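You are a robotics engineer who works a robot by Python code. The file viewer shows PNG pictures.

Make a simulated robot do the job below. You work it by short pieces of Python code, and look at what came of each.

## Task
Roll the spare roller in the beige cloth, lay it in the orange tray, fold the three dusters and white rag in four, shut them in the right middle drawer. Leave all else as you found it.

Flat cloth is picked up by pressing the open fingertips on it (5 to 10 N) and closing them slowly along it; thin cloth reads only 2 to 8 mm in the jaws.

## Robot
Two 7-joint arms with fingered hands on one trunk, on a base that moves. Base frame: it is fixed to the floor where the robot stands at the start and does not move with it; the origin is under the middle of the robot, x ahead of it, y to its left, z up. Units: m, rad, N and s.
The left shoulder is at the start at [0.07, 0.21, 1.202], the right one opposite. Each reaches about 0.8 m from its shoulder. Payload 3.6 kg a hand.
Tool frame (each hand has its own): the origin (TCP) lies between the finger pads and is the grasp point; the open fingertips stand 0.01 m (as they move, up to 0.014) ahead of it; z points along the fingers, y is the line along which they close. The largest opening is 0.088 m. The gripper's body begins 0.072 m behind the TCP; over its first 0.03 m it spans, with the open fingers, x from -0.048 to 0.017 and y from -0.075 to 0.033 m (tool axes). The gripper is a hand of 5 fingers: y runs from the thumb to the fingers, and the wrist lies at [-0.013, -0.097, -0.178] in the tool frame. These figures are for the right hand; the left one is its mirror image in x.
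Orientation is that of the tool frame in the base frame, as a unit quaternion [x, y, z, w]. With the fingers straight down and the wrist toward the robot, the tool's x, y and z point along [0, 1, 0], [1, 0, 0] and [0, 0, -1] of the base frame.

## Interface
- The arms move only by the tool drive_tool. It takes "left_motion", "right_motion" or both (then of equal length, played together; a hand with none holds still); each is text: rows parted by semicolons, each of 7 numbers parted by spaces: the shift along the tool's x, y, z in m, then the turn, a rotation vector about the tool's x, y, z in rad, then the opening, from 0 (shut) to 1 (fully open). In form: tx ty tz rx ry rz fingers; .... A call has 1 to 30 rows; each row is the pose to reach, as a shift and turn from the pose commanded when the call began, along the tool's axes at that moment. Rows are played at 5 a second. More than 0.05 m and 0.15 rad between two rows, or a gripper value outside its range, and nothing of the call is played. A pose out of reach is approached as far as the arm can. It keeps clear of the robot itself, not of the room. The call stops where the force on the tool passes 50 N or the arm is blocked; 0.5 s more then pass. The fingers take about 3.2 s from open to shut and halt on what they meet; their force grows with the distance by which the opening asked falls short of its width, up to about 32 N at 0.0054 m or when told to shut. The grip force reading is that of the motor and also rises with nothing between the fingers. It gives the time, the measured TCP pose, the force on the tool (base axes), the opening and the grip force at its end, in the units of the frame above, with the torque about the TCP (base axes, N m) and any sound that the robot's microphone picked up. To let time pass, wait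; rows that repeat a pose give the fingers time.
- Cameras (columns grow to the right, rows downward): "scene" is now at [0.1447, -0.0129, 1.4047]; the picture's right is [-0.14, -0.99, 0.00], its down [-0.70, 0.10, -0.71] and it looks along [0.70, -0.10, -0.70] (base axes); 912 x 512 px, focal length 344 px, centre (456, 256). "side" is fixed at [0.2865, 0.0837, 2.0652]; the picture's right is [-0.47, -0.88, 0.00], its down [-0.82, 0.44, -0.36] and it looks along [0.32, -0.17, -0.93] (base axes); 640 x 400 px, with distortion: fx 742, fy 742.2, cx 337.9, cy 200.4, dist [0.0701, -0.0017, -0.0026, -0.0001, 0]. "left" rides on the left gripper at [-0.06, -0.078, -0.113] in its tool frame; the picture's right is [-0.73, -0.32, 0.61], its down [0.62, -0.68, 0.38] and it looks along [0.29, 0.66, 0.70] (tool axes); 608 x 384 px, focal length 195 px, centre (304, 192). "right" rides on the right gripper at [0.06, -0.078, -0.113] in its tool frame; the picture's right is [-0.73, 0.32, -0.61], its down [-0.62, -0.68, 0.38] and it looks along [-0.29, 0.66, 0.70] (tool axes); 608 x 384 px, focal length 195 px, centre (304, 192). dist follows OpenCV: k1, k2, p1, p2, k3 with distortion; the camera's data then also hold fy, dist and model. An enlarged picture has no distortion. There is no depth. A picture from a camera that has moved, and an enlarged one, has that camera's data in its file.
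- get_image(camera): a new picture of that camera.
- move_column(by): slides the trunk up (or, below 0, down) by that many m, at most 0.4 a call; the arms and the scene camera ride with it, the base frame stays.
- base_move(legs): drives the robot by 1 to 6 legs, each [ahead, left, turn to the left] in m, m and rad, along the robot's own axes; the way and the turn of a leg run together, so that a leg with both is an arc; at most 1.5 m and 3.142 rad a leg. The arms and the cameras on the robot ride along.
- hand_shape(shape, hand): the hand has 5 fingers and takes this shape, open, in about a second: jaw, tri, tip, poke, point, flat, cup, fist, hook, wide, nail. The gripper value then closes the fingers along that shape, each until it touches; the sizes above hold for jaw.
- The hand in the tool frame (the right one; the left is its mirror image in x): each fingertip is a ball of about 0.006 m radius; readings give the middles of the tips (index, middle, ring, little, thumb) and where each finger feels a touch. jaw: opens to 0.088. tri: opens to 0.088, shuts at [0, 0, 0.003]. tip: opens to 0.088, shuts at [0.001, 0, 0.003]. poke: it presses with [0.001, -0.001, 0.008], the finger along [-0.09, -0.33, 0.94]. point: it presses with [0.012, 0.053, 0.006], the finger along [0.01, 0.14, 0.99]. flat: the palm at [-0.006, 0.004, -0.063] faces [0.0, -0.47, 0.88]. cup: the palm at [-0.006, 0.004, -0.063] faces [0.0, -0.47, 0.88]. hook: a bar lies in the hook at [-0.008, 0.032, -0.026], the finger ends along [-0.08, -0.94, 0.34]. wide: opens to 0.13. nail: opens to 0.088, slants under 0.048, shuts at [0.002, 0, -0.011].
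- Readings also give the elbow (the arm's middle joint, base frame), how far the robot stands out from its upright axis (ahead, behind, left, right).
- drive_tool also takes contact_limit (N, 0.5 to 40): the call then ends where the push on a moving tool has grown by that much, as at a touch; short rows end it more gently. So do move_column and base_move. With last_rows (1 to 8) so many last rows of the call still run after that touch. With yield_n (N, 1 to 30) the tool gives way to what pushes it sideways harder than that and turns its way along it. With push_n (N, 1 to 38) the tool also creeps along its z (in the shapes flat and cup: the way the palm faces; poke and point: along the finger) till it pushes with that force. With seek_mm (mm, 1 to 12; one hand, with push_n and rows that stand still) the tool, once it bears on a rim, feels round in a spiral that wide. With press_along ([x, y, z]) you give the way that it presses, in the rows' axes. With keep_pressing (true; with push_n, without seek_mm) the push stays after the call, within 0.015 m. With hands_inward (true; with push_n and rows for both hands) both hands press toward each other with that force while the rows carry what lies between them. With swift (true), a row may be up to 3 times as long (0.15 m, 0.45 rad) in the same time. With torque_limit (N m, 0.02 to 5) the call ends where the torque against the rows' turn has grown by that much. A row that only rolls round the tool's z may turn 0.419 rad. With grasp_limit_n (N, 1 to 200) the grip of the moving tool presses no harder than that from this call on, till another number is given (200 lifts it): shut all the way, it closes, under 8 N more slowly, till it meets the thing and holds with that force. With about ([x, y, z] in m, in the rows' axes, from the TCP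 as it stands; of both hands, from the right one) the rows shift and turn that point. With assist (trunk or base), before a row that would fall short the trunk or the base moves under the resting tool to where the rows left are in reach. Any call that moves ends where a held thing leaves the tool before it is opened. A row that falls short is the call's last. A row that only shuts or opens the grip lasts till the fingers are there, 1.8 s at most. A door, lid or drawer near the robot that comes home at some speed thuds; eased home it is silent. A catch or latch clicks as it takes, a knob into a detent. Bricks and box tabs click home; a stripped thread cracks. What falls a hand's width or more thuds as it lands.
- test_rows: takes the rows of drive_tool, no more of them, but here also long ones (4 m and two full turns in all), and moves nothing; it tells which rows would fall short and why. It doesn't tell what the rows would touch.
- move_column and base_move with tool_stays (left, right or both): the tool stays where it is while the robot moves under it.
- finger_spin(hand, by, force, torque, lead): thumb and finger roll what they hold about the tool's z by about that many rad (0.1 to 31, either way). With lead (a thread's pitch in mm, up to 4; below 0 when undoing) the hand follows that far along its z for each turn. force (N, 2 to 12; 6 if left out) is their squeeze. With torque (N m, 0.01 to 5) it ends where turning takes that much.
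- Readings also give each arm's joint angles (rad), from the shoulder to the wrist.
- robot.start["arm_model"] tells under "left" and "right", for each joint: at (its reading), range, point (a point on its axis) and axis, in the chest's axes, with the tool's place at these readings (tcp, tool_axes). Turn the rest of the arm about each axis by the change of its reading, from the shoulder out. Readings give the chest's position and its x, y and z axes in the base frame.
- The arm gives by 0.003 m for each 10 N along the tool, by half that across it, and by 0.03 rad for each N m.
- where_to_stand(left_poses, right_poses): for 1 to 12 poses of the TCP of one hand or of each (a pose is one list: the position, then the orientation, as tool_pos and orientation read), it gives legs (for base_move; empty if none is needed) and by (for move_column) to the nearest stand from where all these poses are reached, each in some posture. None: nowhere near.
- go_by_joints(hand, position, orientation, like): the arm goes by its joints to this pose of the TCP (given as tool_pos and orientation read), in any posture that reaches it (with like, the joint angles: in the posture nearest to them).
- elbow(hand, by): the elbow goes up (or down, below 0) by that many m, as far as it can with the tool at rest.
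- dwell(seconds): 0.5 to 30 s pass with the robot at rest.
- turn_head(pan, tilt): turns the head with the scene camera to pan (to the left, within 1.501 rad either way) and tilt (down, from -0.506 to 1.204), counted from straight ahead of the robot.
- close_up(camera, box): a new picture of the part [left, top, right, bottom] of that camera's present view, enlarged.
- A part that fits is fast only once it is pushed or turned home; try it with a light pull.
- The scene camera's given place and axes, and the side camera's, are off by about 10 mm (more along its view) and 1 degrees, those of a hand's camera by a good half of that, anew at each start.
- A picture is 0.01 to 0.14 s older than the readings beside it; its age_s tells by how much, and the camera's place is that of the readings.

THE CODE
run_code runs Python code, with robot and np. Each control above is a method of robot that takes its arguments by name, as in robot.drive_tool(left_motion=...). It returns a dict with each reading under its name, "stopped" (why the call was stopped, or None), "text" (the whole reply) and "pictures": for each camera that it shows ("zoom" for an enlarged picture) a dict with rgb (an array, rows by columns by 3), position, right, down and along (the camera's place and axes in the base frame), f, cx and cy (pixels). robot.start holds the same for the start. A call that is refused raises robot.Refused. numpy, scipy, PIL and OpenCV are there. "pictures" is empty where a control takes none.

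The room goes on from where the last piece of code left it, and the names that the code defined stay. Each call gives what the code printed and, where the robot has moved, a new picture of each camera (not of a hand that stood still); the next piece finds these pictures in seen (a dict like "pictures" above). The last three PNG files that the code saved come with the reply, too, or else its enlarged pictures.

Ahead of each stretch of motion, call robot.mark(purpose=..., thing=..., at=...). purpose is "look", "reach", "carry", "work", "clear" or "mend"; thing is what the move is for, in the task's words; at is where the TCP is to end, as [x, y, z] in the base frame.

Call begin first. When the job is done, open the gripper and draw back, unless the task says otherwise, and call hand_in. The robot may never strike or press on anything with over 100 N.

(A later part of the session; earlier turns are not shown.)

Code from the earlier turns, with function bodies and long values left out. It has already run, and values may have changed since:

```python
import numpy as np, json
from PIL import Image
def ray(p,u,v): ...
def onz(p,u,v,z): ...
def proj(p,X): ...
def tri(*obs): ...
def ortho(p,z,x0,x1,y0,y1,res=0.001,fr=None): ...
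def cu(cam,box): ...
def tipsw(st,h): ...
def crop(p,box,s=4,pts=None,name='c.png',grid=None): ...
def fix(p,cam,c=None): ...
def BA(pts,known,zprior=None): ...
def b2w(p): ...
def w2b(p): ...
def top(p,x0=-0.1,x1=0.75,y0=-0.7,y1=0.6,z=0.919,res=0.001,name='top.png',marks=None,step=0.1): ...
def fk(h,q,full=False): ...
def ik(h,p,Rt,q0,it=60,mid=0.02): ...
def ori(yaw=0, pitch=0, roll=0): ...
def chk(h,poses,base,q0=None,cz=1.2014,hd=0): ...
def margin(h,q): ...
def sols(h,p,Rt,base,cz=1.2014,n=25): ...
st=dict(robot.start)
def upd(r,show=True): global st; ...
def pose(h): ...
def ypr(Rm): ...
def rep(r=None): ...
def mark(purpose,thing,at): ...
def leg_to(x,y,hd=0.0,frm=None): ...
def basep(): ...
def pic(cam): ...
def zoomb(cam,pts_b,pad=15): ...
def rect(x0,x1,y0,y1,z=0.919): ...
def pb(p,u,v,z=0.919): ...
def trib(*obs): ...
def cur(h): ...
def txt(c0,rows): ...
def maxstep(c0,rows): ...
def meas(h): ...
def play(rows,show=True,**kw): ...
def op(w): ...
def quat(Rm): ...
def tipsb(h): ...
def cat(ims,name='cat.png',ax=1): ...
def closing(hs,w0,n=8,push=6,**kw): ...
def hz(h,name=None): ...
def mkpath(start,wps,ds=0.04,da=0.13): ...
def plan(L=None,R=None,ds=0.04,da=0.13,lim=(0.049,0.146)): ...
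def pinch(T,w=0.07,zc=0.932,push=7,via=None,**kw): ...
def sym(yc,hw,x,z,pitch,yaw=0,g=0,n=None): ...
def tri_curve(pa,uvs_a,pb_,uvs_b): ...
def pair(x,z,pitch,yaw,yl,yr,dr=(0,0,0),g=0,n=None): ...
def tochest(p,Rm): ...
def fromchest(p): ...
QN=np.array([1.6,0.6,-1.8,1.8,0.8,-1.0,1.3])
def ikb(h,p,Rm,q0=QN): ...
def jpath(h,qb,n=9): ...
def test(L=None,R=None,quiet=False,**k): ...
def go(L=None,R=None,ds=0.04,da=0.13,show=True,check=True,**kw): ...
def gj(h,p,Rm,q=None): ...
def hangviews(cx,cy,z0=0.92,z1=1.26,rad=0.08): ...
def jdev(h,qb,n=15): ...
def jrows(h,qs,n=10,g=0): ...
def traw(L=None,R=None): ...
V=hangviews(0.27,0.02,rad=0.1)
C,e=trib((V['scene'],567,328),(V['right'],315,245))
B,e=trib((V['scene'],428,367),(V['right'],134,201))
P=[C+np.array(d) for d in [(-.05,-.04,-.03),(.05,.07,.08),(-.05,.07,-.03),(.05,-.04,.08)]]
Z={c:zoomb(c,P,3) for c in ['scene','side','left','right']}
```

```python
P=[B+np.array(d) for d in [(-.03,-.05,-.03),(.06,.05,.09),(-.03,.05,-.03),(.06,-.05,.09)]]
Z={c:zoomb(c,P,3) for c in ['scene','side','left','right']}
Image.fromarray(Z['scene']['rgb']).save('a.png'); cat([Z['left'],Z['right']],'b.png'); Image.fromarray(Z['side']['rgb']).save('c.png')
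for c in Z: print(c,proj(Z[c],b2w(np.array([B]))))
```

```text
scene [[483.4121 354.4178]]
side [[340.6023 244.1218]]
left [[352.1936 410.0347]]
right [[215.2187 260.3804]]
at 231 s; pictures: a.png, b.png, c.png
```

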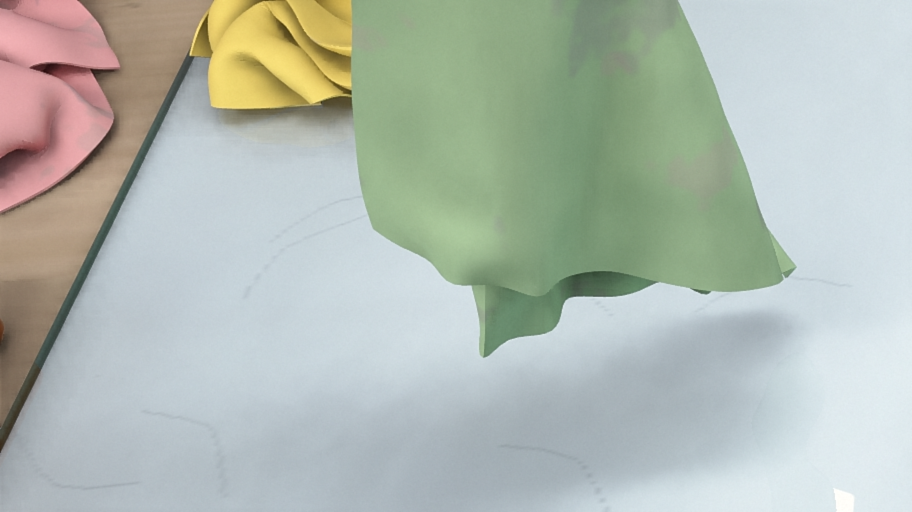

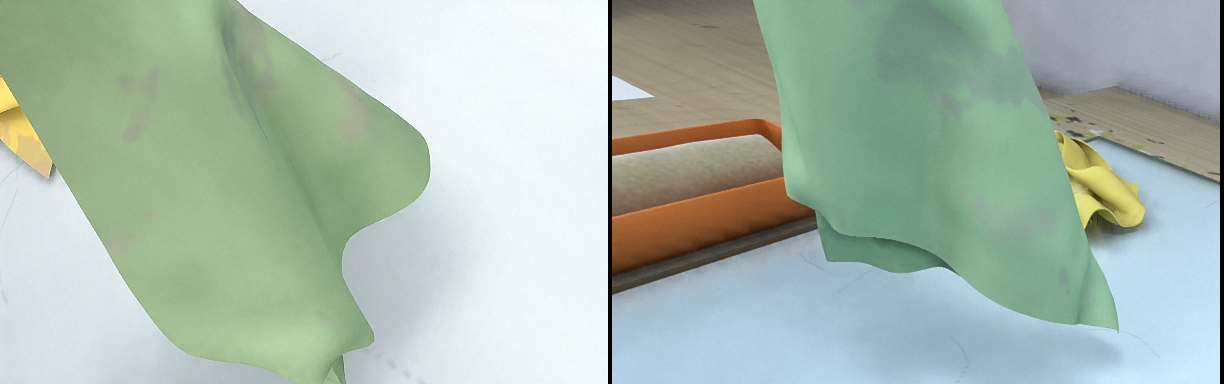

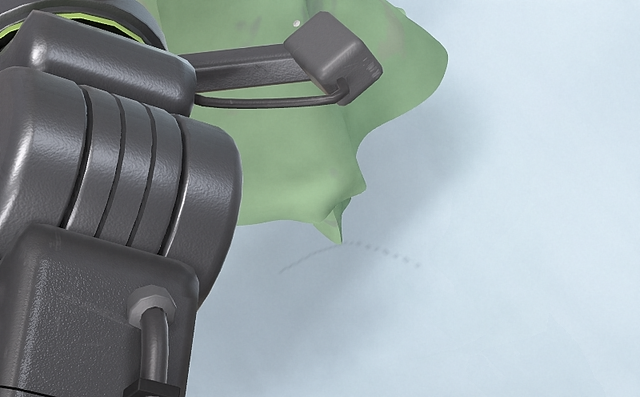

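```python
TL=meas('left')[0]
A,e=trib((Z['scene'],373,228),(Z['right'],175,193),(Z['left'],187,353)); print('A',A,e,np.linalg.norm(A-TL))
print(proj(Z['side'],b2w(np.array([A]))))
for nm,o in dict(p1=[(Z['scene'],462,286),(Z['side'],313,226)],p2=[(Z['scene'],542,296),(Z['side'],366,190),(Z['left'],374,340)],B=[(Z['scene'],485,356),(Z['side'],342,244),(Z['right'],215,260)]).items():
    X,e=trib(*o); print(nm,X,e,np.linalg.norm(X-TL))
```

```text
A [0.2359 0.0816 1.0553] [0.0084, 0.0139, 0.006] 0.2139735901160057
[[234.5544 239.0323]]
p1 [0.2184 0.0535 1.0523] [0.0014, 0.0014] 0.21519611074525918
p2 [0.216  0.0287 1.0472] [0.0005, 0.0003, 0.0004] 0.21928858647004598
B [0.213  0.0522 1.0259] [0.0004, 0.0, 0.0004] 0.24179997921148616
at 231 s; pictures: none, as the robot has not moved
```

```python
P=[B+np.array(d) for d in [(-.015,-.04,-.015),(.04,.02,.04),(-.015,.02,-.015),(.04,-.04,.04)]]
Z={c:zoomb(c,P,3) for c in ['scene','side','right']}
Image.fromarray(Z['scene']['rgb']).save('a.png'); cat([Z['side'],Z['right']],'b.png')
for c in Z: print(c,proj(Z[c],b2w(np.array([B]))),Z[c]['rgb'].shape)
```

```text
scene [[410.6908 358.5083]] (512, 912, 3)
side [[339.4605 271.8308]] (397, 640, 3)
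right [[243.7279 236.2586]] (384, 608, 3)
at 231 s; pictures: a.png, b.png
```

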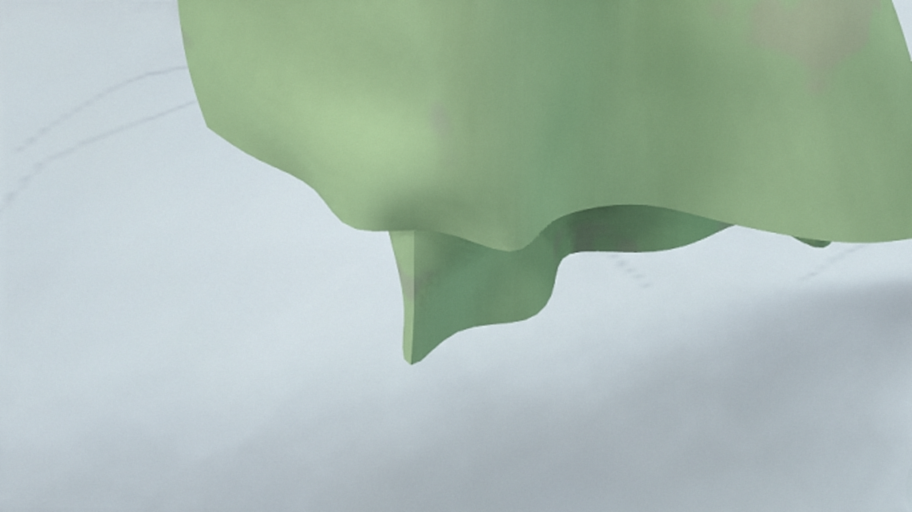

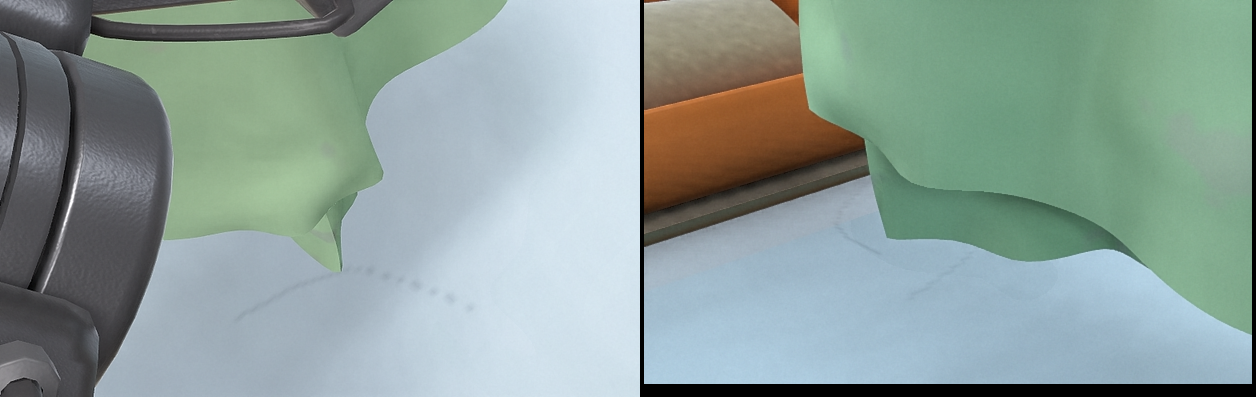

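```python
pl=[(243,237),(275,238),(300,239),(325,245),(350,254),(375,261),(400,260),(430,252),(460,250),(485,257),(505,269)]
print(tri_curve(Z['scene'],[(412,364),(435,348),(460,331),(490,325),(525,320),(548,305),(556,275),(570,255),(620,251),(680,247),(735,225)],Z['right'],pl))
pl2=[(165,108),(190,125),(220,138),(240,155),(265,184),(300,189),(350,192),(400,202),(450,225),(490,255),(540,295),(600,330)]
print(tri_curve(Z['scene'],[(207,127),(260,160),(315,190),(355,228),(415,231),(470,241),(512,250),(560,217),(630,205),(735,225),(850,242)],Z['right'],pl2))
print(tri_curve(Z['scene'],[(414,340),(414,300),(414,260),(414,233)],Z['right'],[(243,237),(235,205),(227,170),(220,138)]))
print(tri_curve(Z['scene'],[(404,350),(402,300),(396,260),(388,232)],Z['side'],[(340,271),(318,255),(292,237)]))
```

```text
[[ 0.213   0.0527  1.0253  0.0004]
 [ 0.2143  0.0483  1.0268  0.    ]
 [ 0.2189  0.0448  1.0258  0.    ]
 [ 0.2142  0.0374  1.0313  0.    ]
 [ 0.2073  0.0284  1.0387  0.    ]
 [ 0.211   0.025   1.0382  0.    ]
 [ 0.2428  0.0337  1.0138  0.    ]
 [ 0.2508  0.0327  1.0109  0.    ]
 [ 0.2377  0.0188  1.0235  0.    ]
 [ 0.2254  0.0041  1.0349  0.    ]
 [ 0.2216 -0.0078  1.0427  0.    ]]
[[ 0.2285  0.0767  1.058   0.011 ]
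 [ 0.2233  0.0678  1.0588  0.0071]
 [ 0.2179  0.0582  1.0603  0.0035]
 [ 0.2141  0.0523  1.0588  0.    ]
 [ 0.2177  0.0445  1.0532  0.    ]
 [ 0.2335  0.0427  1.0341  0.    ]
 [ 0.214   0.0285  1.0498  0.    ]
 [ 0.226   0.0229  1.045   0.    ]
 [ 0.2029  0.0027  1.0682  0.    ]
 [ 0.2416 -0.0021  1.0234  0.    ]
 [ 0.2457 -0.0212  1.0115  0.    ]]
[[0.2135 0.0508 1.0303 0.    ]
 [0.2146 0.0483 1.0393 0.    ]
 [0.2158 0.0459 1.048  0.    ]
 [0.2167 0.0443 1.0537 0.    ]]
[[0.2118 0.0523 1.0299 0.0001]
 [0.2237 0.0544 1.0305 0.    ]
 [0.2241 0.0538 1.0396 0.0011]
 [0.2204 0.0524 1.0495 0.0021]]
at 231 s; pictures: none, as the robot has not moved
```

```python
print(QN)
for yaw in (20,35,50):
    print(yaw); traw([(np.array([0.33,0.0,1.26]),ori(yaw,20),0)],None)
```

```text
[ 1.6  0.6 -1.8  1.8  0.8 -1.   1.3]
20
left hand would fall short: row 1 (row 1: joint 2, 6 at its end (1 is at the shoulder); short by 0.022 m and 0.192 rad; another posture of the arm reaches the last pose; with assist the robot looks for a place from which the rows are in reach)
35
left hand would fall short: row 1 (row 1: joint 2, 6 at its end (1 is at the shoulder); short by 0.032 m and 0.419 rad; another posture of the arm reaches the last pose; with assist the robot looks for a place from which the rows are in reach)
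50
left hand would fall short: row 1 (row 1: joint 2, 6 at its end (1 is at the shoulder); short by 0.039 m and 0.663 rad; another posture of the arm reaches the last pose; with assist the robot looks for a place from which the rows are in reach)
at 231 s; pictures: scene, side
```

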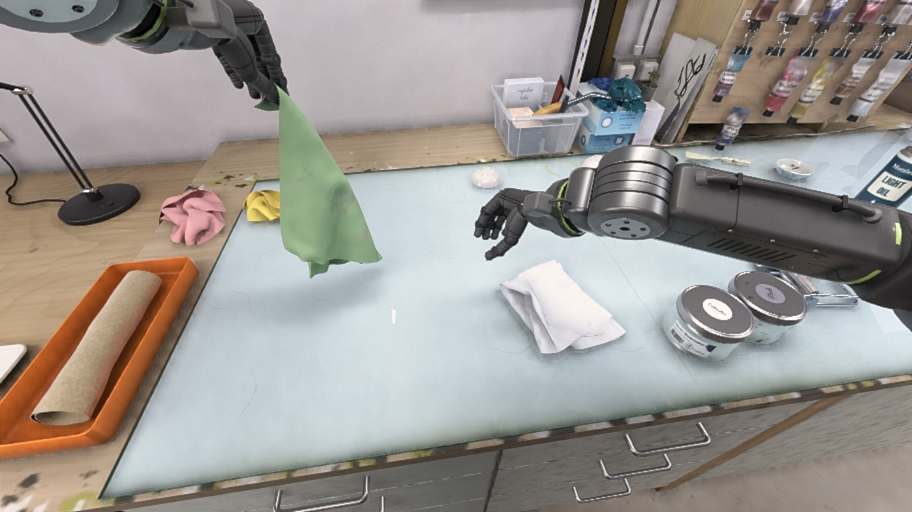

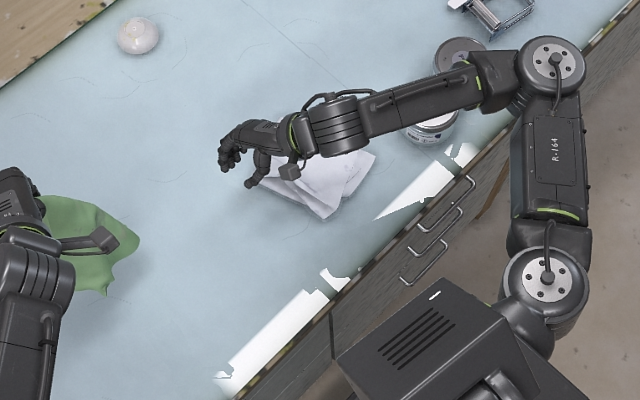

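```python
am=robot.start['arm_model']
print([ (j['range']) for j in am['left']['joints']] if 'joints' in am['left'] else am['left'])
def ikat(h,p,Rm,base=None,q0=QN):
    # as if the base stood at base=(x,y) (heading kept)
    d=np.zeros(3) if base is None else np.r_[np.array(base)-basep()[:2],0]
    return ikb(h,np.array(p)-d,Rm,q0)
for base in (None,(-0.297,0.08),(-0.35,0.08),(-0.40,0.1)):
    for yaw,roll in ((-50,60),(-70,45),(-70,70),(-90,45),(-90,70)):
        o=ikat('right',(0.222,0.047,1.034),ori(yaw,0,roll),base)
        print(base,yaw,roll,np.round(o[0],2),np.round(o[1:],3))
```

```text
{'at': [2.14588, 0.9814, -1.96681, 2.01411, 1.32523, -1.18141, 1.09013], 'range': [[-1.15192, 2.96706], [-0.40143, 2.56563], [-2.56563, 2.56563], [0.03491, 2.51327], [-2.86234, 2.86234], [-1.41372, 1.41372], [-3.00197, 3.00197]], 'point': [[0.0672, 0.1426, 0.0003], [0.0672, 0.2106, 0.0003], [0.1101, 0.2871, 0.0282], [0.2349, 0.4507, 0.0961], [0.311, 0.3897, 0.1011], [0.4241, 0.2274, 0.0925], [0.4573, 0.2274, 0.0487]], 'axis': [[0.0, -1.0, 0.0002], [-0.5459, 0.0002, 0.8379], [-0.4657, -0.8314, -0.3032], [0.2349, 0.2142, -0.9481], [-0.5709, 0.8198, 0.0437], [-0.7059, -0.463, -0.536], [-0.6045, -0.0005, 0.7966]], 'slides': [False, False, False, False, False, False, False], 'tcp': [0.5216, 0.2149, -0.085], 'tool_axes': [[-0.0009, 1.0, -0.0001], [1.0, 0.0009, 0.0034], [0.0034, -0.0001, -1.0]]}
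None -50 60 [ 0.39 -0.37 -0.85  1.69 -0.81 -1.38  1.95] [0.011 0.029]
None -70 45 [ 2.   -0.37 -2.14  1.35  1.32 -1.38  2.97] [0.022 0.267]
None -70 70 [ 0.36 -0.37 -0.89  1.45 -1.22 -1.38  2.36] [0.06  0.155]
None -90 45 [ 2.08 -0.37 -2.35  1.1   1.76 -1.38  2.97] [0.123 0.23 ]
None -90 70 [ 0.37 -0.37 -0.72  1.18 -1.54 -1.38  2.5 ] [0.154 0.404]
(-0.297, 0.08) -50 60 [ 0.16 -0.17 -0.46  2.22 -0.51 -1.33  1.5 ] [0. 0.]
(-0.297, 0.08) -70 45 [ 1.91  0.22 -2.06  2.09  0.88 -1.38  2.97] [0.077 0.552]
(-0.297, 0.08) -70 70 [ 0.08 -0.27 -0.59  2.08 -1.04 -1.24  1.96] [0. 0.]
(-0.297, 0.08) -90 45 [ 2.26 -0.23 -2.4   1.8   1.59 -1.38  2.97] [0.02  0.632]
(-0.297, 0.08) -90 70 [ 0.15 -0.37 -0.61  1.84 -1.43 -1.38  2.21] [0.011 0.084]
(-0.35, 0.08) -50 60 [ 0.35 -0.07 -0.46  2.04 -0.4  -1.32  1.64] [0. 0.]
(-0.35, 0.08) -70 45 [ 1.88  0.21 -2.07  1.85  0.89 -1.38  2.97] [0.047 0.336]
(-0.35, 0.08) -70 70 [ 0.25 -0.25 -0.52  1.91 -0.96 -1.23  2.01] [0. 0.]
(-0.35, 0.08) -90 45 [ 2.11 -0.15 -2.37  1.6   1.45 -1.38  2.97] [0.024 0.495]
(-0.35, 0.08) -90 70 [ 0.32 -0.37 -0.53  1.66 -1.34 -1.38  2.27] [0.013 0.064]
(-0.4, 0.1) -50 60 [ 0.58  0.18 -0.6   1.87 -0.2  -1.3   1.89] [0. 0.]
(-0.4, 0.1) -70 45 [ 1.84  0.24 -2.06  1.67  0.86 -1.38  2.97] [0.021 0.141]
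(-0.4, 0.1) -70 70 [ 0.39 -0.2  -0.45  1.77 -0.85 -1.19  2.04] [0. 0.]
(-0.4, 0.1) -90 45 [ 1.98 -0.06 -2.31  1.43  1.3  -1.38  2.97] [0.026 0.347]
(-0.4, 0.1) -90 70 [ 0.47 -0.37 -0.44  1.51 -1.25 -1.38  2.3 ] [0.002 0.004]
at 231 s; pictures: none, as the robot has not moved
```

```python
P=[TL+np.array(d) for d in [(-.05,-.05,-.06),(.05,.06,.03),(-.05,.06,-.06),(.05,-.05,.03)]]
Z2={c:zoomb(c,P,3) for c in ['scene','left','right']}
Image.fromarray(Z2['scene']['rgb']).save('a.png'); cat([Z2['left'],Z2['right']],'b.png')
for c in Z2: print(c,proj(Z2[c],b2w(np.array([TL]))))
print(trib((Z['scene'],207,127),(fix(V['left'],'left') if False else V['left'],193,362)))
for o in [(-90,0,60),(-90,-20,60),(-70,0,50),(-60,20,50),(-105,0,70)]:
    print(o); test([(np.array([0.30,0.03,1.27]),ori(*o),0)],None)
```

```text
Traceback (most recent call last):
  File "code117", line 2, in <module>
    Z2={c:zoomb(c,P,3) for c in ['scene','left','right']}
          ~~~~~^^^^^^^
  File "code14", line 8, in zoomb
    return fix(cu(cam,box),cam)
               ~~^^^^^^^^^
  File "code4", line 4, in cu
    r=robot.close_up(camera=cam,box=[float(b) for b in box]); return r['pictures']['zoom']
Refused: -123.27326647147021 is not a number from 0 to 384
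at 231 s; pictures: 450_zoom.png, 452_zoom.png
```

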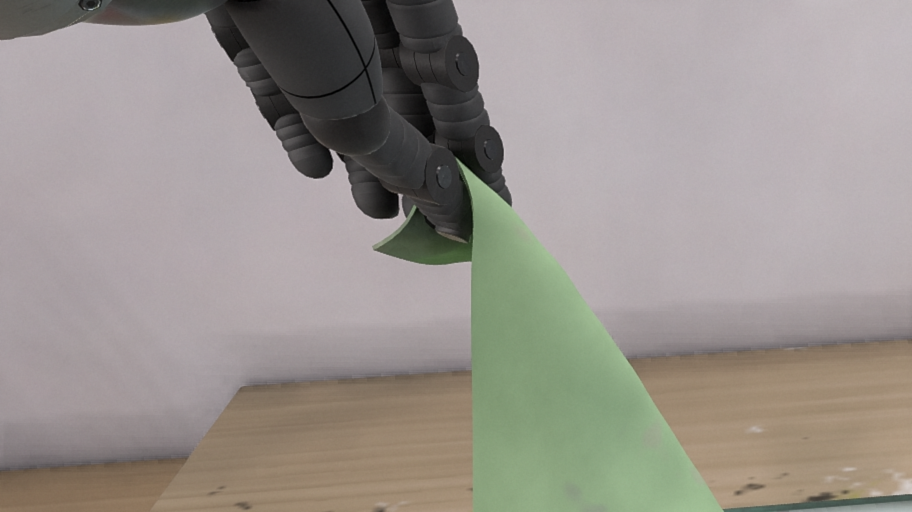

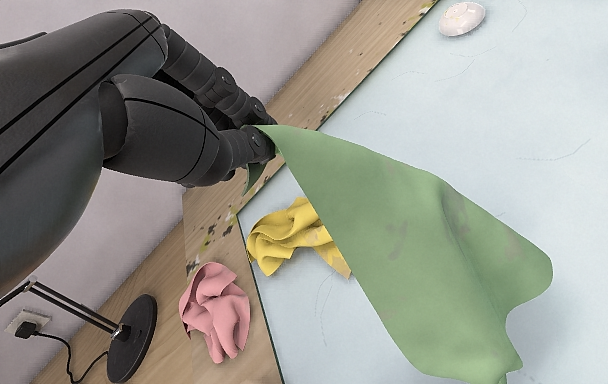

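```python
print(trib((Z['scene'],207,127),(V['left'],193,362)))
for o in [(-90,0,60),(-90,-20,60),(-70,0,50),(-60,20,50),(-105,0,70),(-40,20,45),(-15,20,40)]:
    for p in [(0.30,0.03,1.27),(0.2,0.1,1.27)]:
        print(o,p,end=' '); test([(np.array(p),ori(*o),0)],None)
```

```text
(array([0.2428, 0.0827, 1.0599]), [0.0005, 0.0005])
(-90, 0, 60) (0.3, 0.03, 1.27) 13 rows: every row is in reach
(-90, 0, 60) (0.2, 0.1, 1.27) 13 rows: every row is in reach
(-90, -20, 60) (0.3, 0.03, 1.27) 15 rows: every row is in reach
(-90, -20, 60) (0.2, 0.1, 1.27) 15 rows: every row is in reach
(-70, 0, 50) (0.3, 0.03, 1.27) 10 rows: every row is in reach
(-70, 0, 50) (0.2, 0.1, 1.27) 10 rows: every row is in reach
(-60, 20, 50) (0.3, 0.03, 1.27) 8 rows: every row is in reach
(-60, 20, 50) (0.2, 0.1, 1.27) 8 rows: every row is in reach
(-105, 0, 70) (0.3, 0.03, 1.27) 15 rows: every row is in reach
(-105, 0, 70) (0.2, 0.1, 1.27) 15 rows: every row is in reach
(-40, 20, 45) (0.3, 0.03, 1.27) 7 rows: every row is in reach
(-40, 20, 45) (0.2, 0.1, 1.27) 7 rows: every row is in reach
(-15, 20, 40) (0.3, 0.03, 1.27) 6 rows: left hand would fall short: row 5, 6 (row 5: joint 2, 6 at its end (1 is at the shoulder); short by 0.003 m and 0.052 rad; another posture of the arm reaches the last pose; with assist the robot looks for a place from which the rows are in reach)
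(-15, 20, 40) (0.2, 0.1, 1.27) 6 rows: every row is in reach
at 231 s; pictures: scene, side
```

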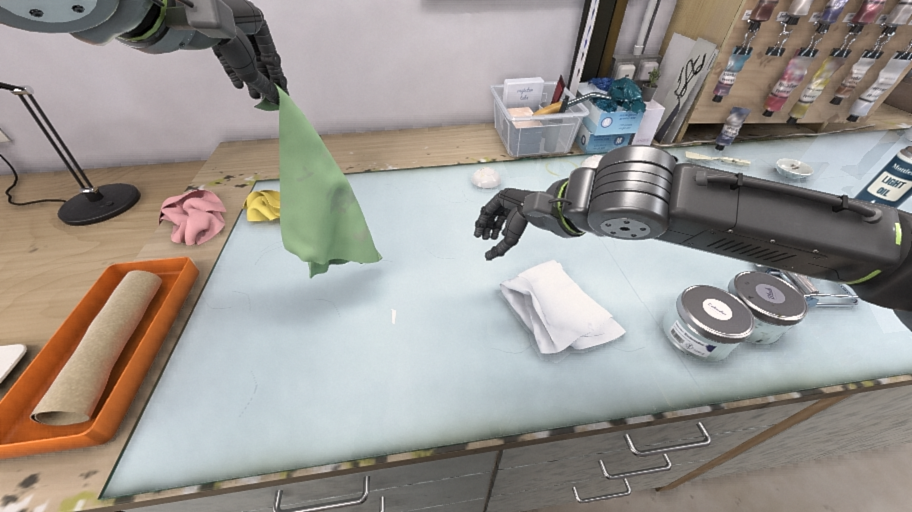

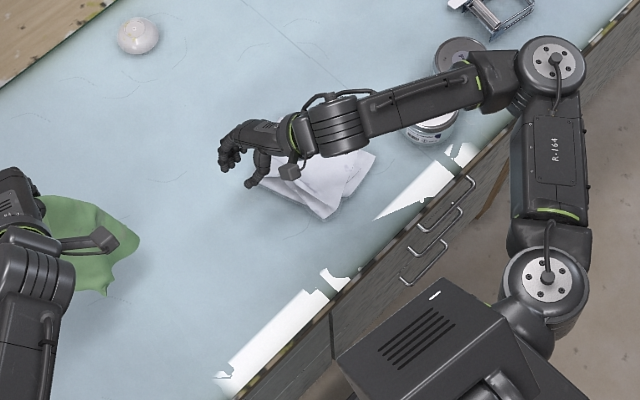

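```python
for o in [(-20,10,55),(-25,5,60),(-30,5,60),(-20,0,50),(-10,10,50)]:
    for p in [(0.24,0.08,1.27),(0.2,0.1,1.27),(0.2,0.15,1.27)]:
        print(o,p,test([(np.array(p),ori(*o),0)],None,quiet=True))
```

```text
8 rows: left hand would fall short: row 8 (row 8: joint 2, 6 at its end (1 is at the shoulder); short by 0.003 m and 0.087 rad; another posture of the arm reaches the last pose; with assist the robot looks for a place from which the rows are in reach)
(-20, 10, 55) (0.24, 0.08, 1.27) False
(-20, 10, 55) (0.2, 0.1, 1.27) True
(-20, 10, 55) (0.2, 0.15, 1.27) True
9 rows: left hand would fall short: row 9 (row 9: joint 2, 6 at its end (1 is at the shoulder); short by 0.003 m and 0.07 rad; another posture of the arm reaches the last pose; with assist the robot looks for a place from which the rows are in reach)
(-25, 5, 60) (0.24, 0.08, 1.27) False
(-25, 5, 60) (0.2, 0.1, 1.27) True
(-25, 5, 60) (0.2, 0.15, 1.27) True
(-30, 5, 60) (0.24, 0.08, 1.27) True
(-30, 5, 60) (0.2, 0.1, 1.27) True
(-30, 5, 60) (0.2, 0.15, 1.27) True
8 rows: left hand would fall short: row 8 (row 8: joint 2, 6 at its end (1 is at the shoulder); short by 0.003 m and 0.087 rad; another posture of the arm reaches the last pose; with assist the robot looks for a place from which the rows are in reach)
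(-20, 0, 50) (0.24, 0.08, 1.27) False
(-20, 0, 50) (0.2, 0.1, 1.27) True
(-20, 0, 50) (0.2, 0.15, 1.27) True
8 rows: left hand would fall short: row 6, 7, 8 (row 6: joint 2, 6 at its end (1 is at the shoulder); short by 0.003 m and 0.07 rad; another posture of the arm reaches the last pose; with assist the robot looks for a place from which the rows are in reach)
(-10, 10, 50) (0.24, 0.08, 1.27) False
8 rows: left hand would fall short: row 7, 8 (row 7: joint 2, 6 at its end (1 is at the shoulder); short by 0.007 m and 0.07 rad; another posture of the arm reaches the last pose; with assist the robot looks for a place from which the rows are in reach)
(-10, 10, 50) (0.2, 0.1, 1.27) False
(-10, 10, 50) (0.2, 0.15, 1.27) True
at 231 s; pictures: scene, side
```

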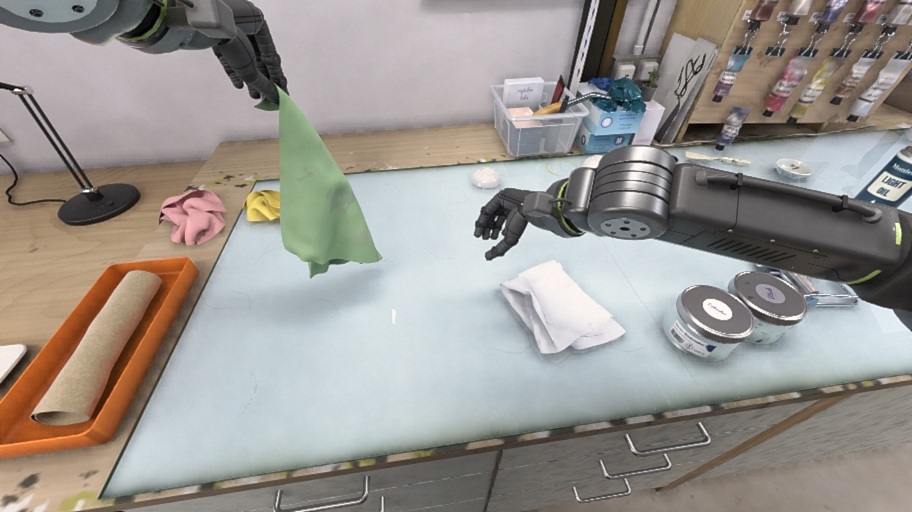

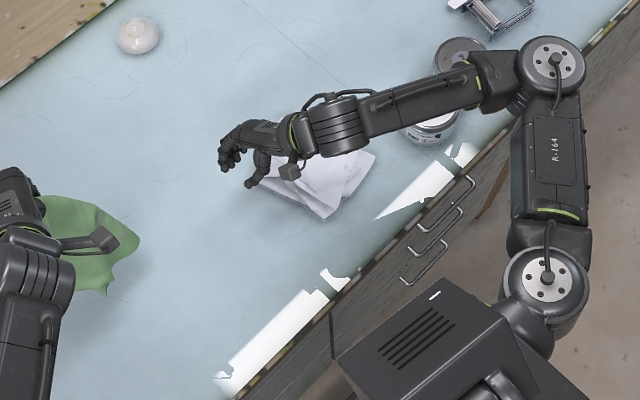

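```python
mark('mend','green duster',(0.2,0.11,1.275))
go([(np.array([0.2,0.11,1.275]),ori(-20,8,55),0,11)],None)
upd(robot.dwell(seconds=3),False)
V=hangviews(0.2,0.11,rad=0.1)
```

```text
t=233.5 stop=None base=[-0.297 -0.111 -0.002] cz=1.200
  L p=[0.1999 0.1099 1.2757] ypr=[-19.9   8.1  54.8] w=0.0000 g=32.1 F=[ 1.8 -1.   0.5] q=[-0.35, 2.56, 0.81, 2.15, 1.21, -1.35, 0.78]
  R p=[ 0.2003 -0.2002  1.0704] ypr=[ 5.1  5.1 30.1] w=0.0280 g=0.0 F=[-0.7  1.2  0.6] q=[1.42, 1.0, -1.36, 2.18, 1.04, -0.94, 1.38]
  | left joints allow a turn about the tool's z of: [1.047, 0.0]
at 237 s; pictures: scene, left, side, a.png, b.png, c.png
```

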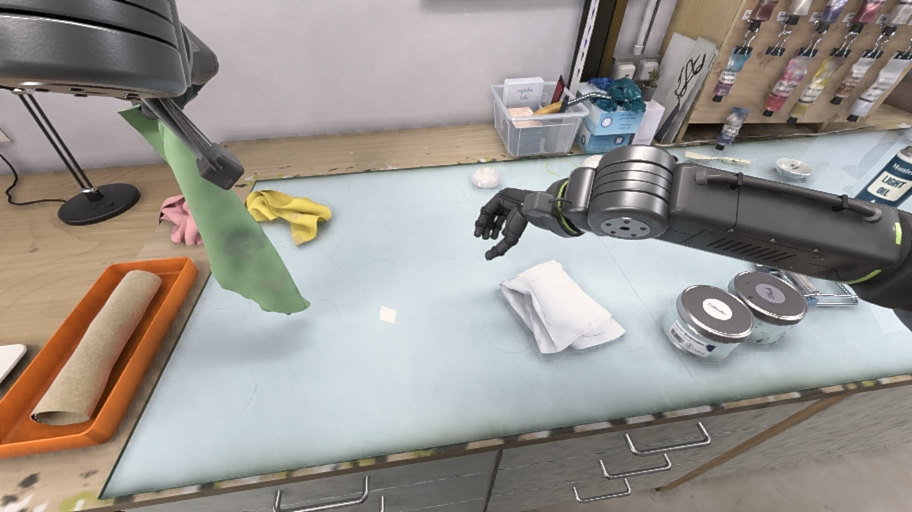

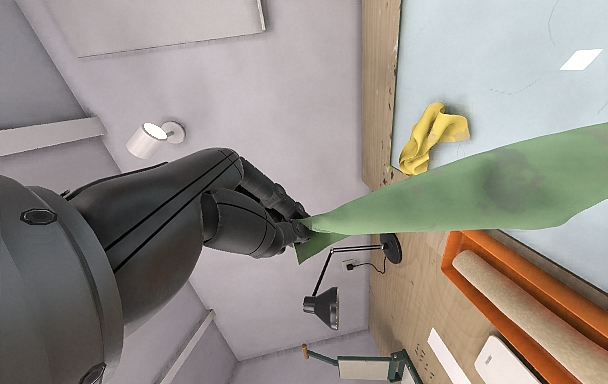

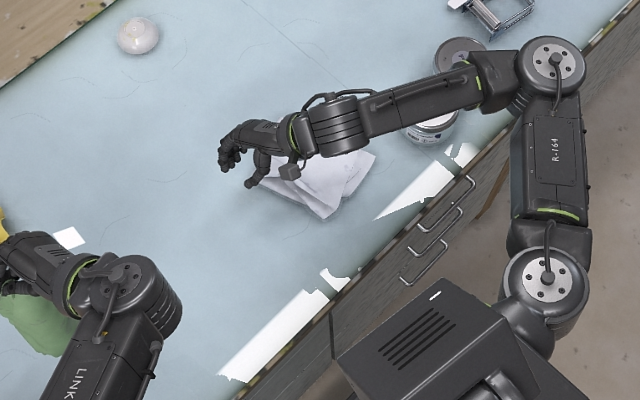

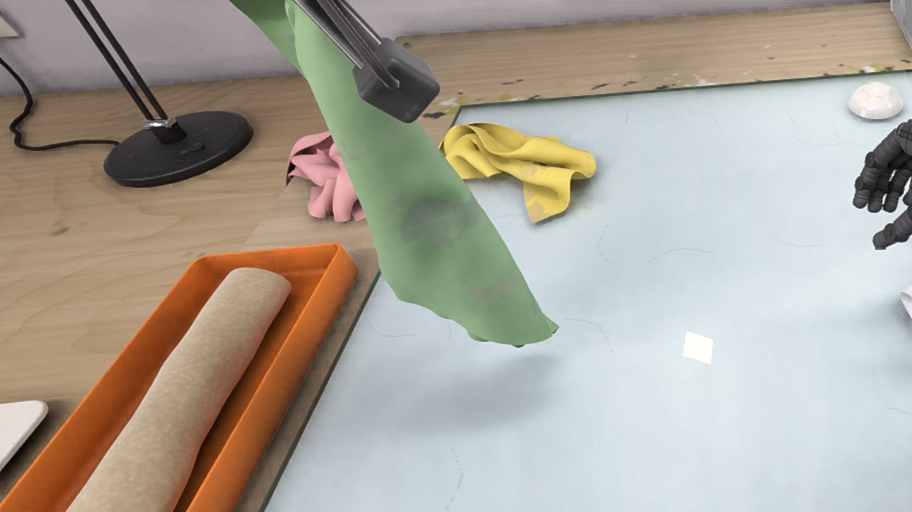

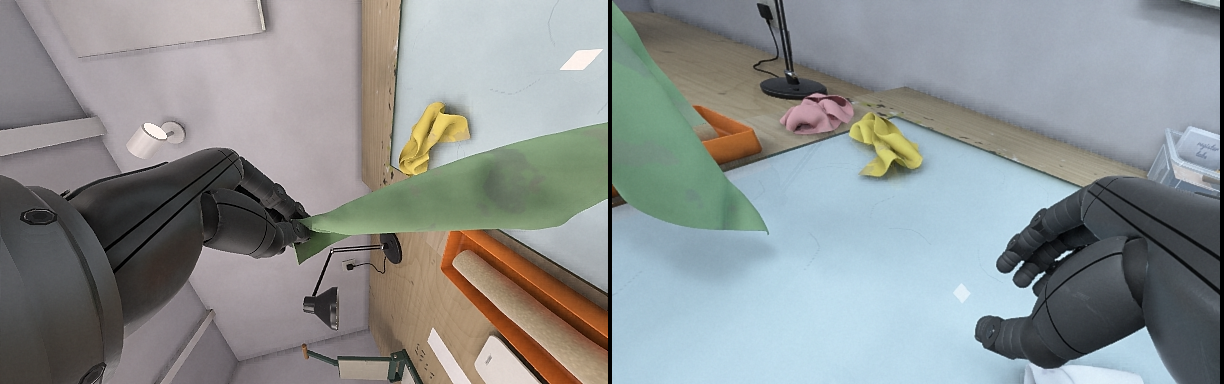

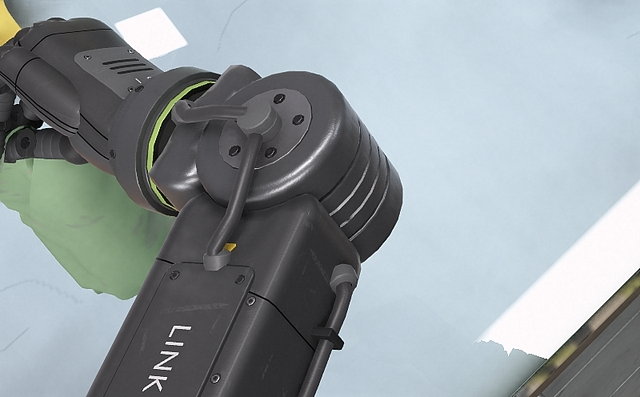

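```python
L=[(np.array([0.30,0.04,1.272]),ori(-45,10,40),0,5),(np.array([0.35,-0.005,1.245]),ori(-60,10,28),0,4),(np.array([0.325,0.02,1.20]),ori(-60,10,25),0,3),(np.array([0.235,0.11,1.085]),ori(-58,15,22),0,5),(np.array([0.15,0.195,0.99]),ori(-50,20,20),0,6)]
if test(L,None):
    mark('mend','green duster',L[-1][0])
    go(L,None)
    a=zoomb('scene',rect(0.1,0.45,-0.1,0.25,0.92),10); Image.fromarray(a['rgb']).save('a.png')
    b=zoomb('side',rect(0.1,0.45,-0.1,0.25,0.92),10); Image.fromarray(b['rgb']).save('b.png')
```

```text
23 rows: every row is in reach
t=242.1 stop=None base=[-0.297 -0.11  -0.002] cz=1.200
  L p=[0.149  0.1967 0.99  ] ypr=[-50.   19.8  20.1] w=0.0000 g=31.9 F=[-0.4 -0.5 -0.2] q=[-0.81, 1.34, 0.61, 2.24, 1.35, -0.46, -0.42]
  R p=[ 0.2007 -0.1993  1.0702] ypr=[ 5.1  5.1 30. ] w=0.0280 g=0.0 F=[-0.6  1.1  0.6] q=[1.42, 1.0, -1.36, 2.18, 1.04, -0.94, 1.38]
  | left joints allow a turn about the tool's z of: [4.189, 0.0]
at 242 s; pictures: scene, left, side, a.png, b.png
```

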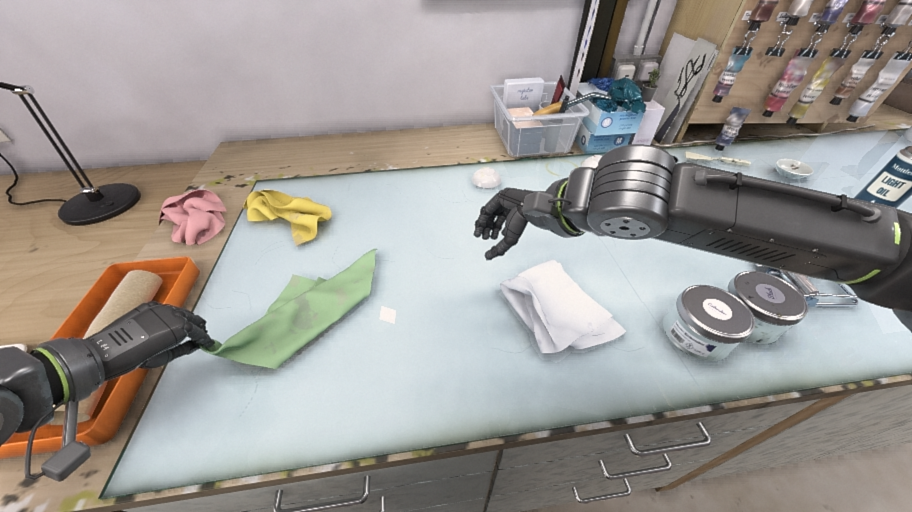

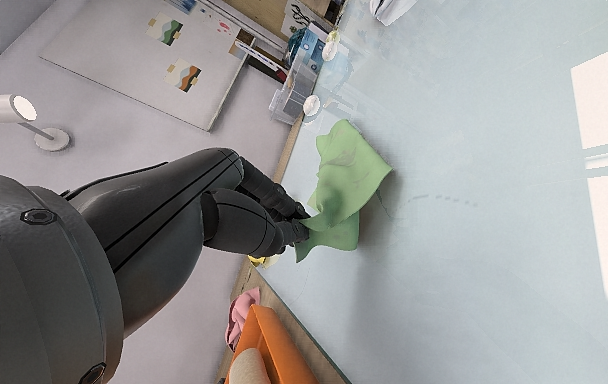

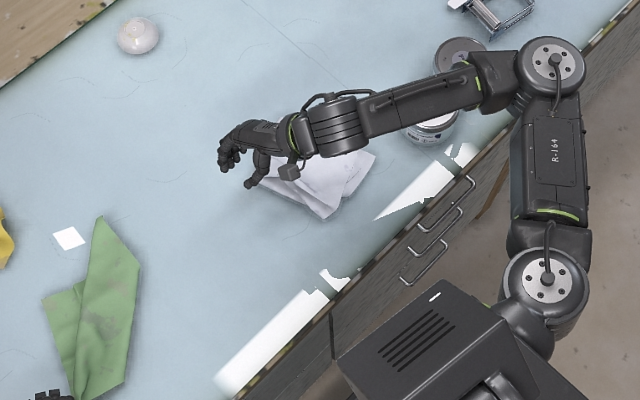

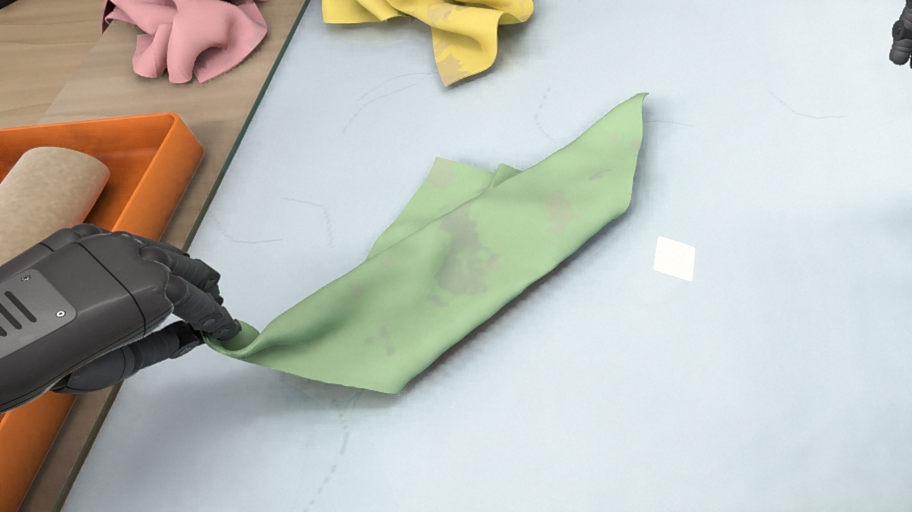

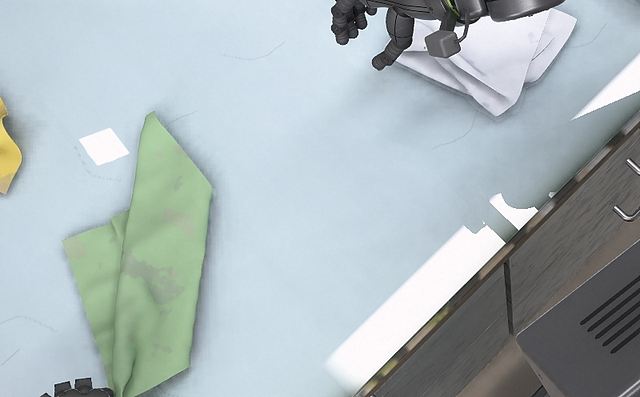

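```python
B,e=trib((a,436,157),(b,63,240)); print(B,e,np.linalg.norm(B-meas('left')[0]))
C,e=trib((a,648,93),(b,153,111)); print(C,e)
print(trib((a,500,164),(b,113,218)), pb(b,108,395,0.93), pb(b,128,210,0.925), pb(a,368,257,0.925))
top(b,0.1,0.45,-0.1,0.3,0.923,0.0006,'a.png',step=0.05)
r=zoomb('right',rect(0.15,0.4,0.0,0.22,0.92),10); l=hz('left'); cat([r,l],'b.png')
```

```text
[0.3215 0.1298 0.9277] [0.0009, 0.0009] 0.19525039865867666
[ 0.3641 -0.0231  0.9301] [0.0001, 0.0001]
(array([0.3001, 0.0792, 0.9352]), [0.0006, 0.0006]) [0.1677 0.1924 0.93  ] [0.3006 0.0634 0.925 ] [0.2371 0.1595 0.925 ]
at 242 s; pictures: a.png, b.png
```

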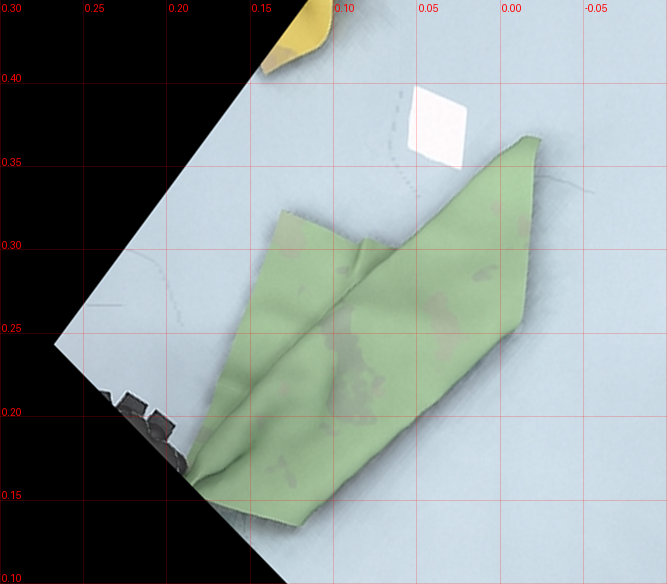

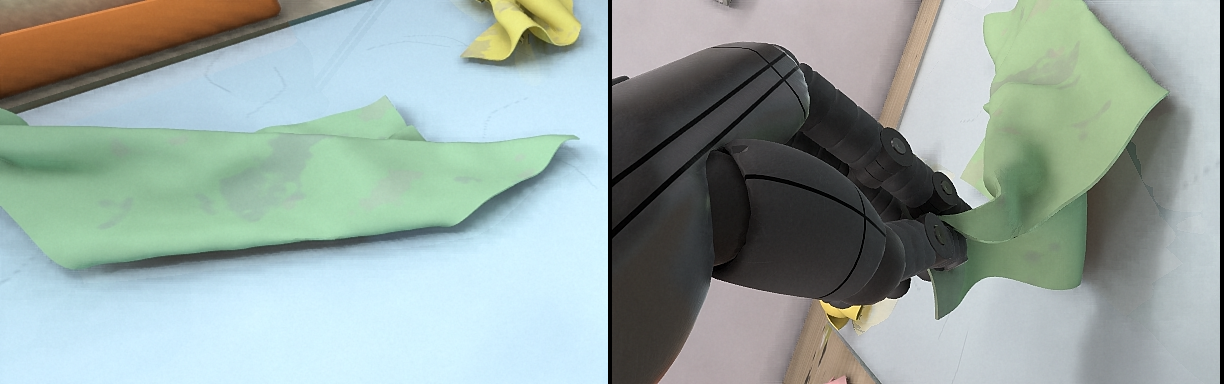

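```python
oP=ori(68,2)
pP=np.array([0.303,0.128,0.931])
WR=[((0.25,-0.03,1.03),ori(40,5,10),op(0.056)),(pP+[0,0,0.03],oP,op(0.056)),(pP,oP,op(0.056))]
test(None,WR)
print(ikb('right',pP,oP))
for by in (-0.05,0.0,0.03):
    print(by,ikat('right',pP,oP,(-0.297,by)), ikat('left',meas('left')[0],meas('left')[1],(-0.297,by),st['left_joint angles']))
print(st['left_elbow'] if 'left_elbow' in st else [k for k in st])
```

```text
12 rows: right hand would fall short: row 10, 11, 12 (row 10: joint 2 at its end (1 is at the shoulder); short by 0.005 m and 0.017 rad; no clear posture reaches the last pose from here; it does with the base 0.1 m ahead and 0.0 to the left; it does with the tool turned by [0.332, -0.401, -0.017] rad about the base axes; with assist the robot looks for a place from which the rows are in reach)
(array([ 1.3254, -0.3714, -1.3985,  0.4414,  1.5381, -0.843 , -0.4869]), np.float64(0.02639334164647777), np.float64(0.021460549950991958))
-0.05 (array([ 1.3181, -0.2403, -1.3572,  0.5717,  1.5244, -0.891 , -0.5127]), np.float64(2.1390504599820694e-10), np.float64(6.679222106523474e-10)) (array([-0.451 ,  1.6908,  0.0706,  2.3516,  0.4461, -0.3249,  0.6707]), np.float64(6.534873700185375e-09), np.float64(7.196225672996589e-09))
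0.0 (array([ 1.3065, -0.0211, -1.396 ,  0.864 ,  1.5123, -0.894 , -0.4164]), np.float64(4.22201589013083e-13), np.float64(1.5948724430687685e-12)) (array([-0.7458,  2.0194,  0.2696,  2.4153, -0.143 , -0.4922,  1.4662]), np.float64(3.280730171386285e-14), np.float64(7.659356997371744e-14))
0.03 (array([ 1.3031,  0.0822, -1.4044,  0.9758,  1.5213, -0.8963, -0.4046]), np.float64(8.47051648707513e-14), np.float64(3.5068035461409835e-13)) (array([-0.8407,  2.159 ,  0.359 ,  2.438 , -0.1685, -0.6147,  1.5929]), np.float64(7.28963087416483e-15), np.float64(2.6529749126142118e-14))
[0.115, 0.457, 1.147]
at 242 s; pictures: scene, side
```

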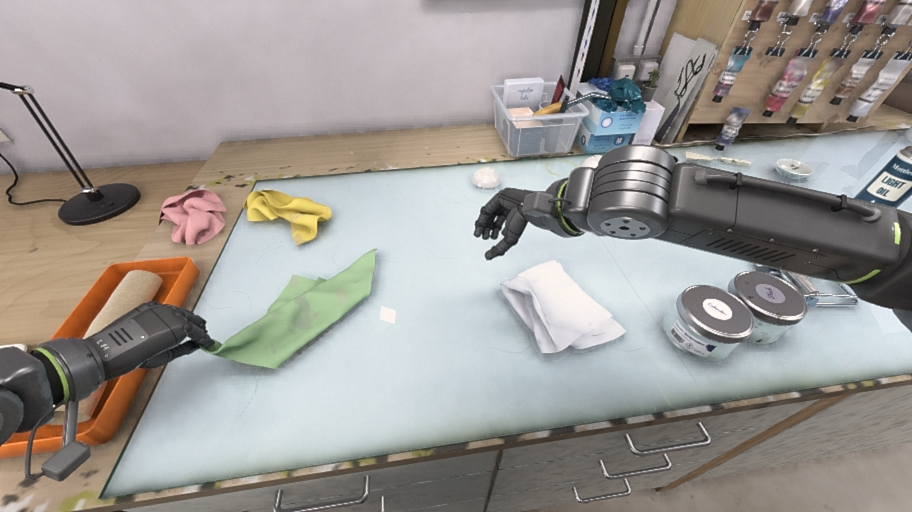

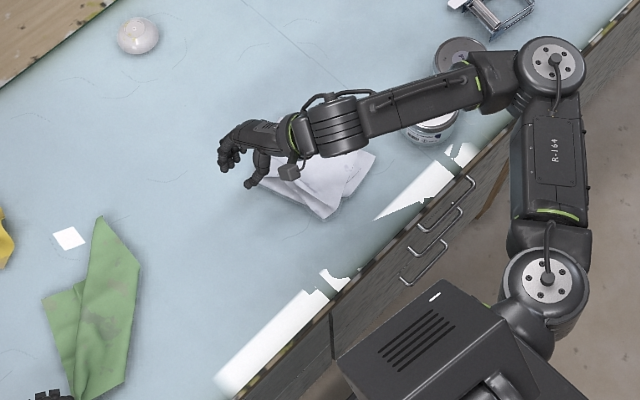

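```python
mark('mend','green duster',meas('left')[0])
r=upd(robot.elbow(hand='left',by=-0.09))
mark('reach','green duster',pP)
r=upd(robot.base_move(legs=[leg_to(-0.30,0.02)],tool_stays='left'))
print(st['left_elbow'])
test(None,WR)
b=zoomb('side',rect(0.1,0.45,-0.1,0.25,0.92),10); top(b,0.1,0.45,-0.1,0.3,0.923,0.0006,'a.png',step=0.05)
```

```text
t=243.3 stop=None base=[-0.298 -0.11  -0.002] cz=1.201
  L p=[0.1489 0.1966 0.9903] ypr=[-50.2  19.7  20.1] w=0.0000 g=32.0 F=[-0.6 -0.6 -0.4] q=[-0.38, 1.04, 0.38, 2.24, 1.31, -0.79, -0.56]
  R p=[ 0.2005 -0.1995  1.0703] ypr=[ 5.1  5.1 30. ] w=0.0280 g=0.1 F=[-0.8  0.9  0.8] q=[1.42, 1.0, -1.37, 2.18, 1.04, -0.94, 1.38]
t=246.8 stop=None base=[-0.3    0.02  -0.001] cz=1.201
  L p=[0.149  0.1967 0.9902] ypr=[-50.   19.8  20.1] w=0.0000 g=32.0 F=[-0.  -0.7 -0.3] q=[0.09, 0.85, -0.19, 2.43, 0.74, -1.04, -0.1]
  R p=[ 0.1975 -0.0684  1.0701] ypr=[ 5.2  5.1 30. ] w=0.0280 g=0.1 F=[-0.9  1.2  0.5] q=[1.42, 1.0, -1.36, 2.18, 1.03, -0.94, 1.38]
[0.162, 0.528, 0.997]
12 rows: every row is in reach
at 247 s; pictures: scene, right, side, a.png
```

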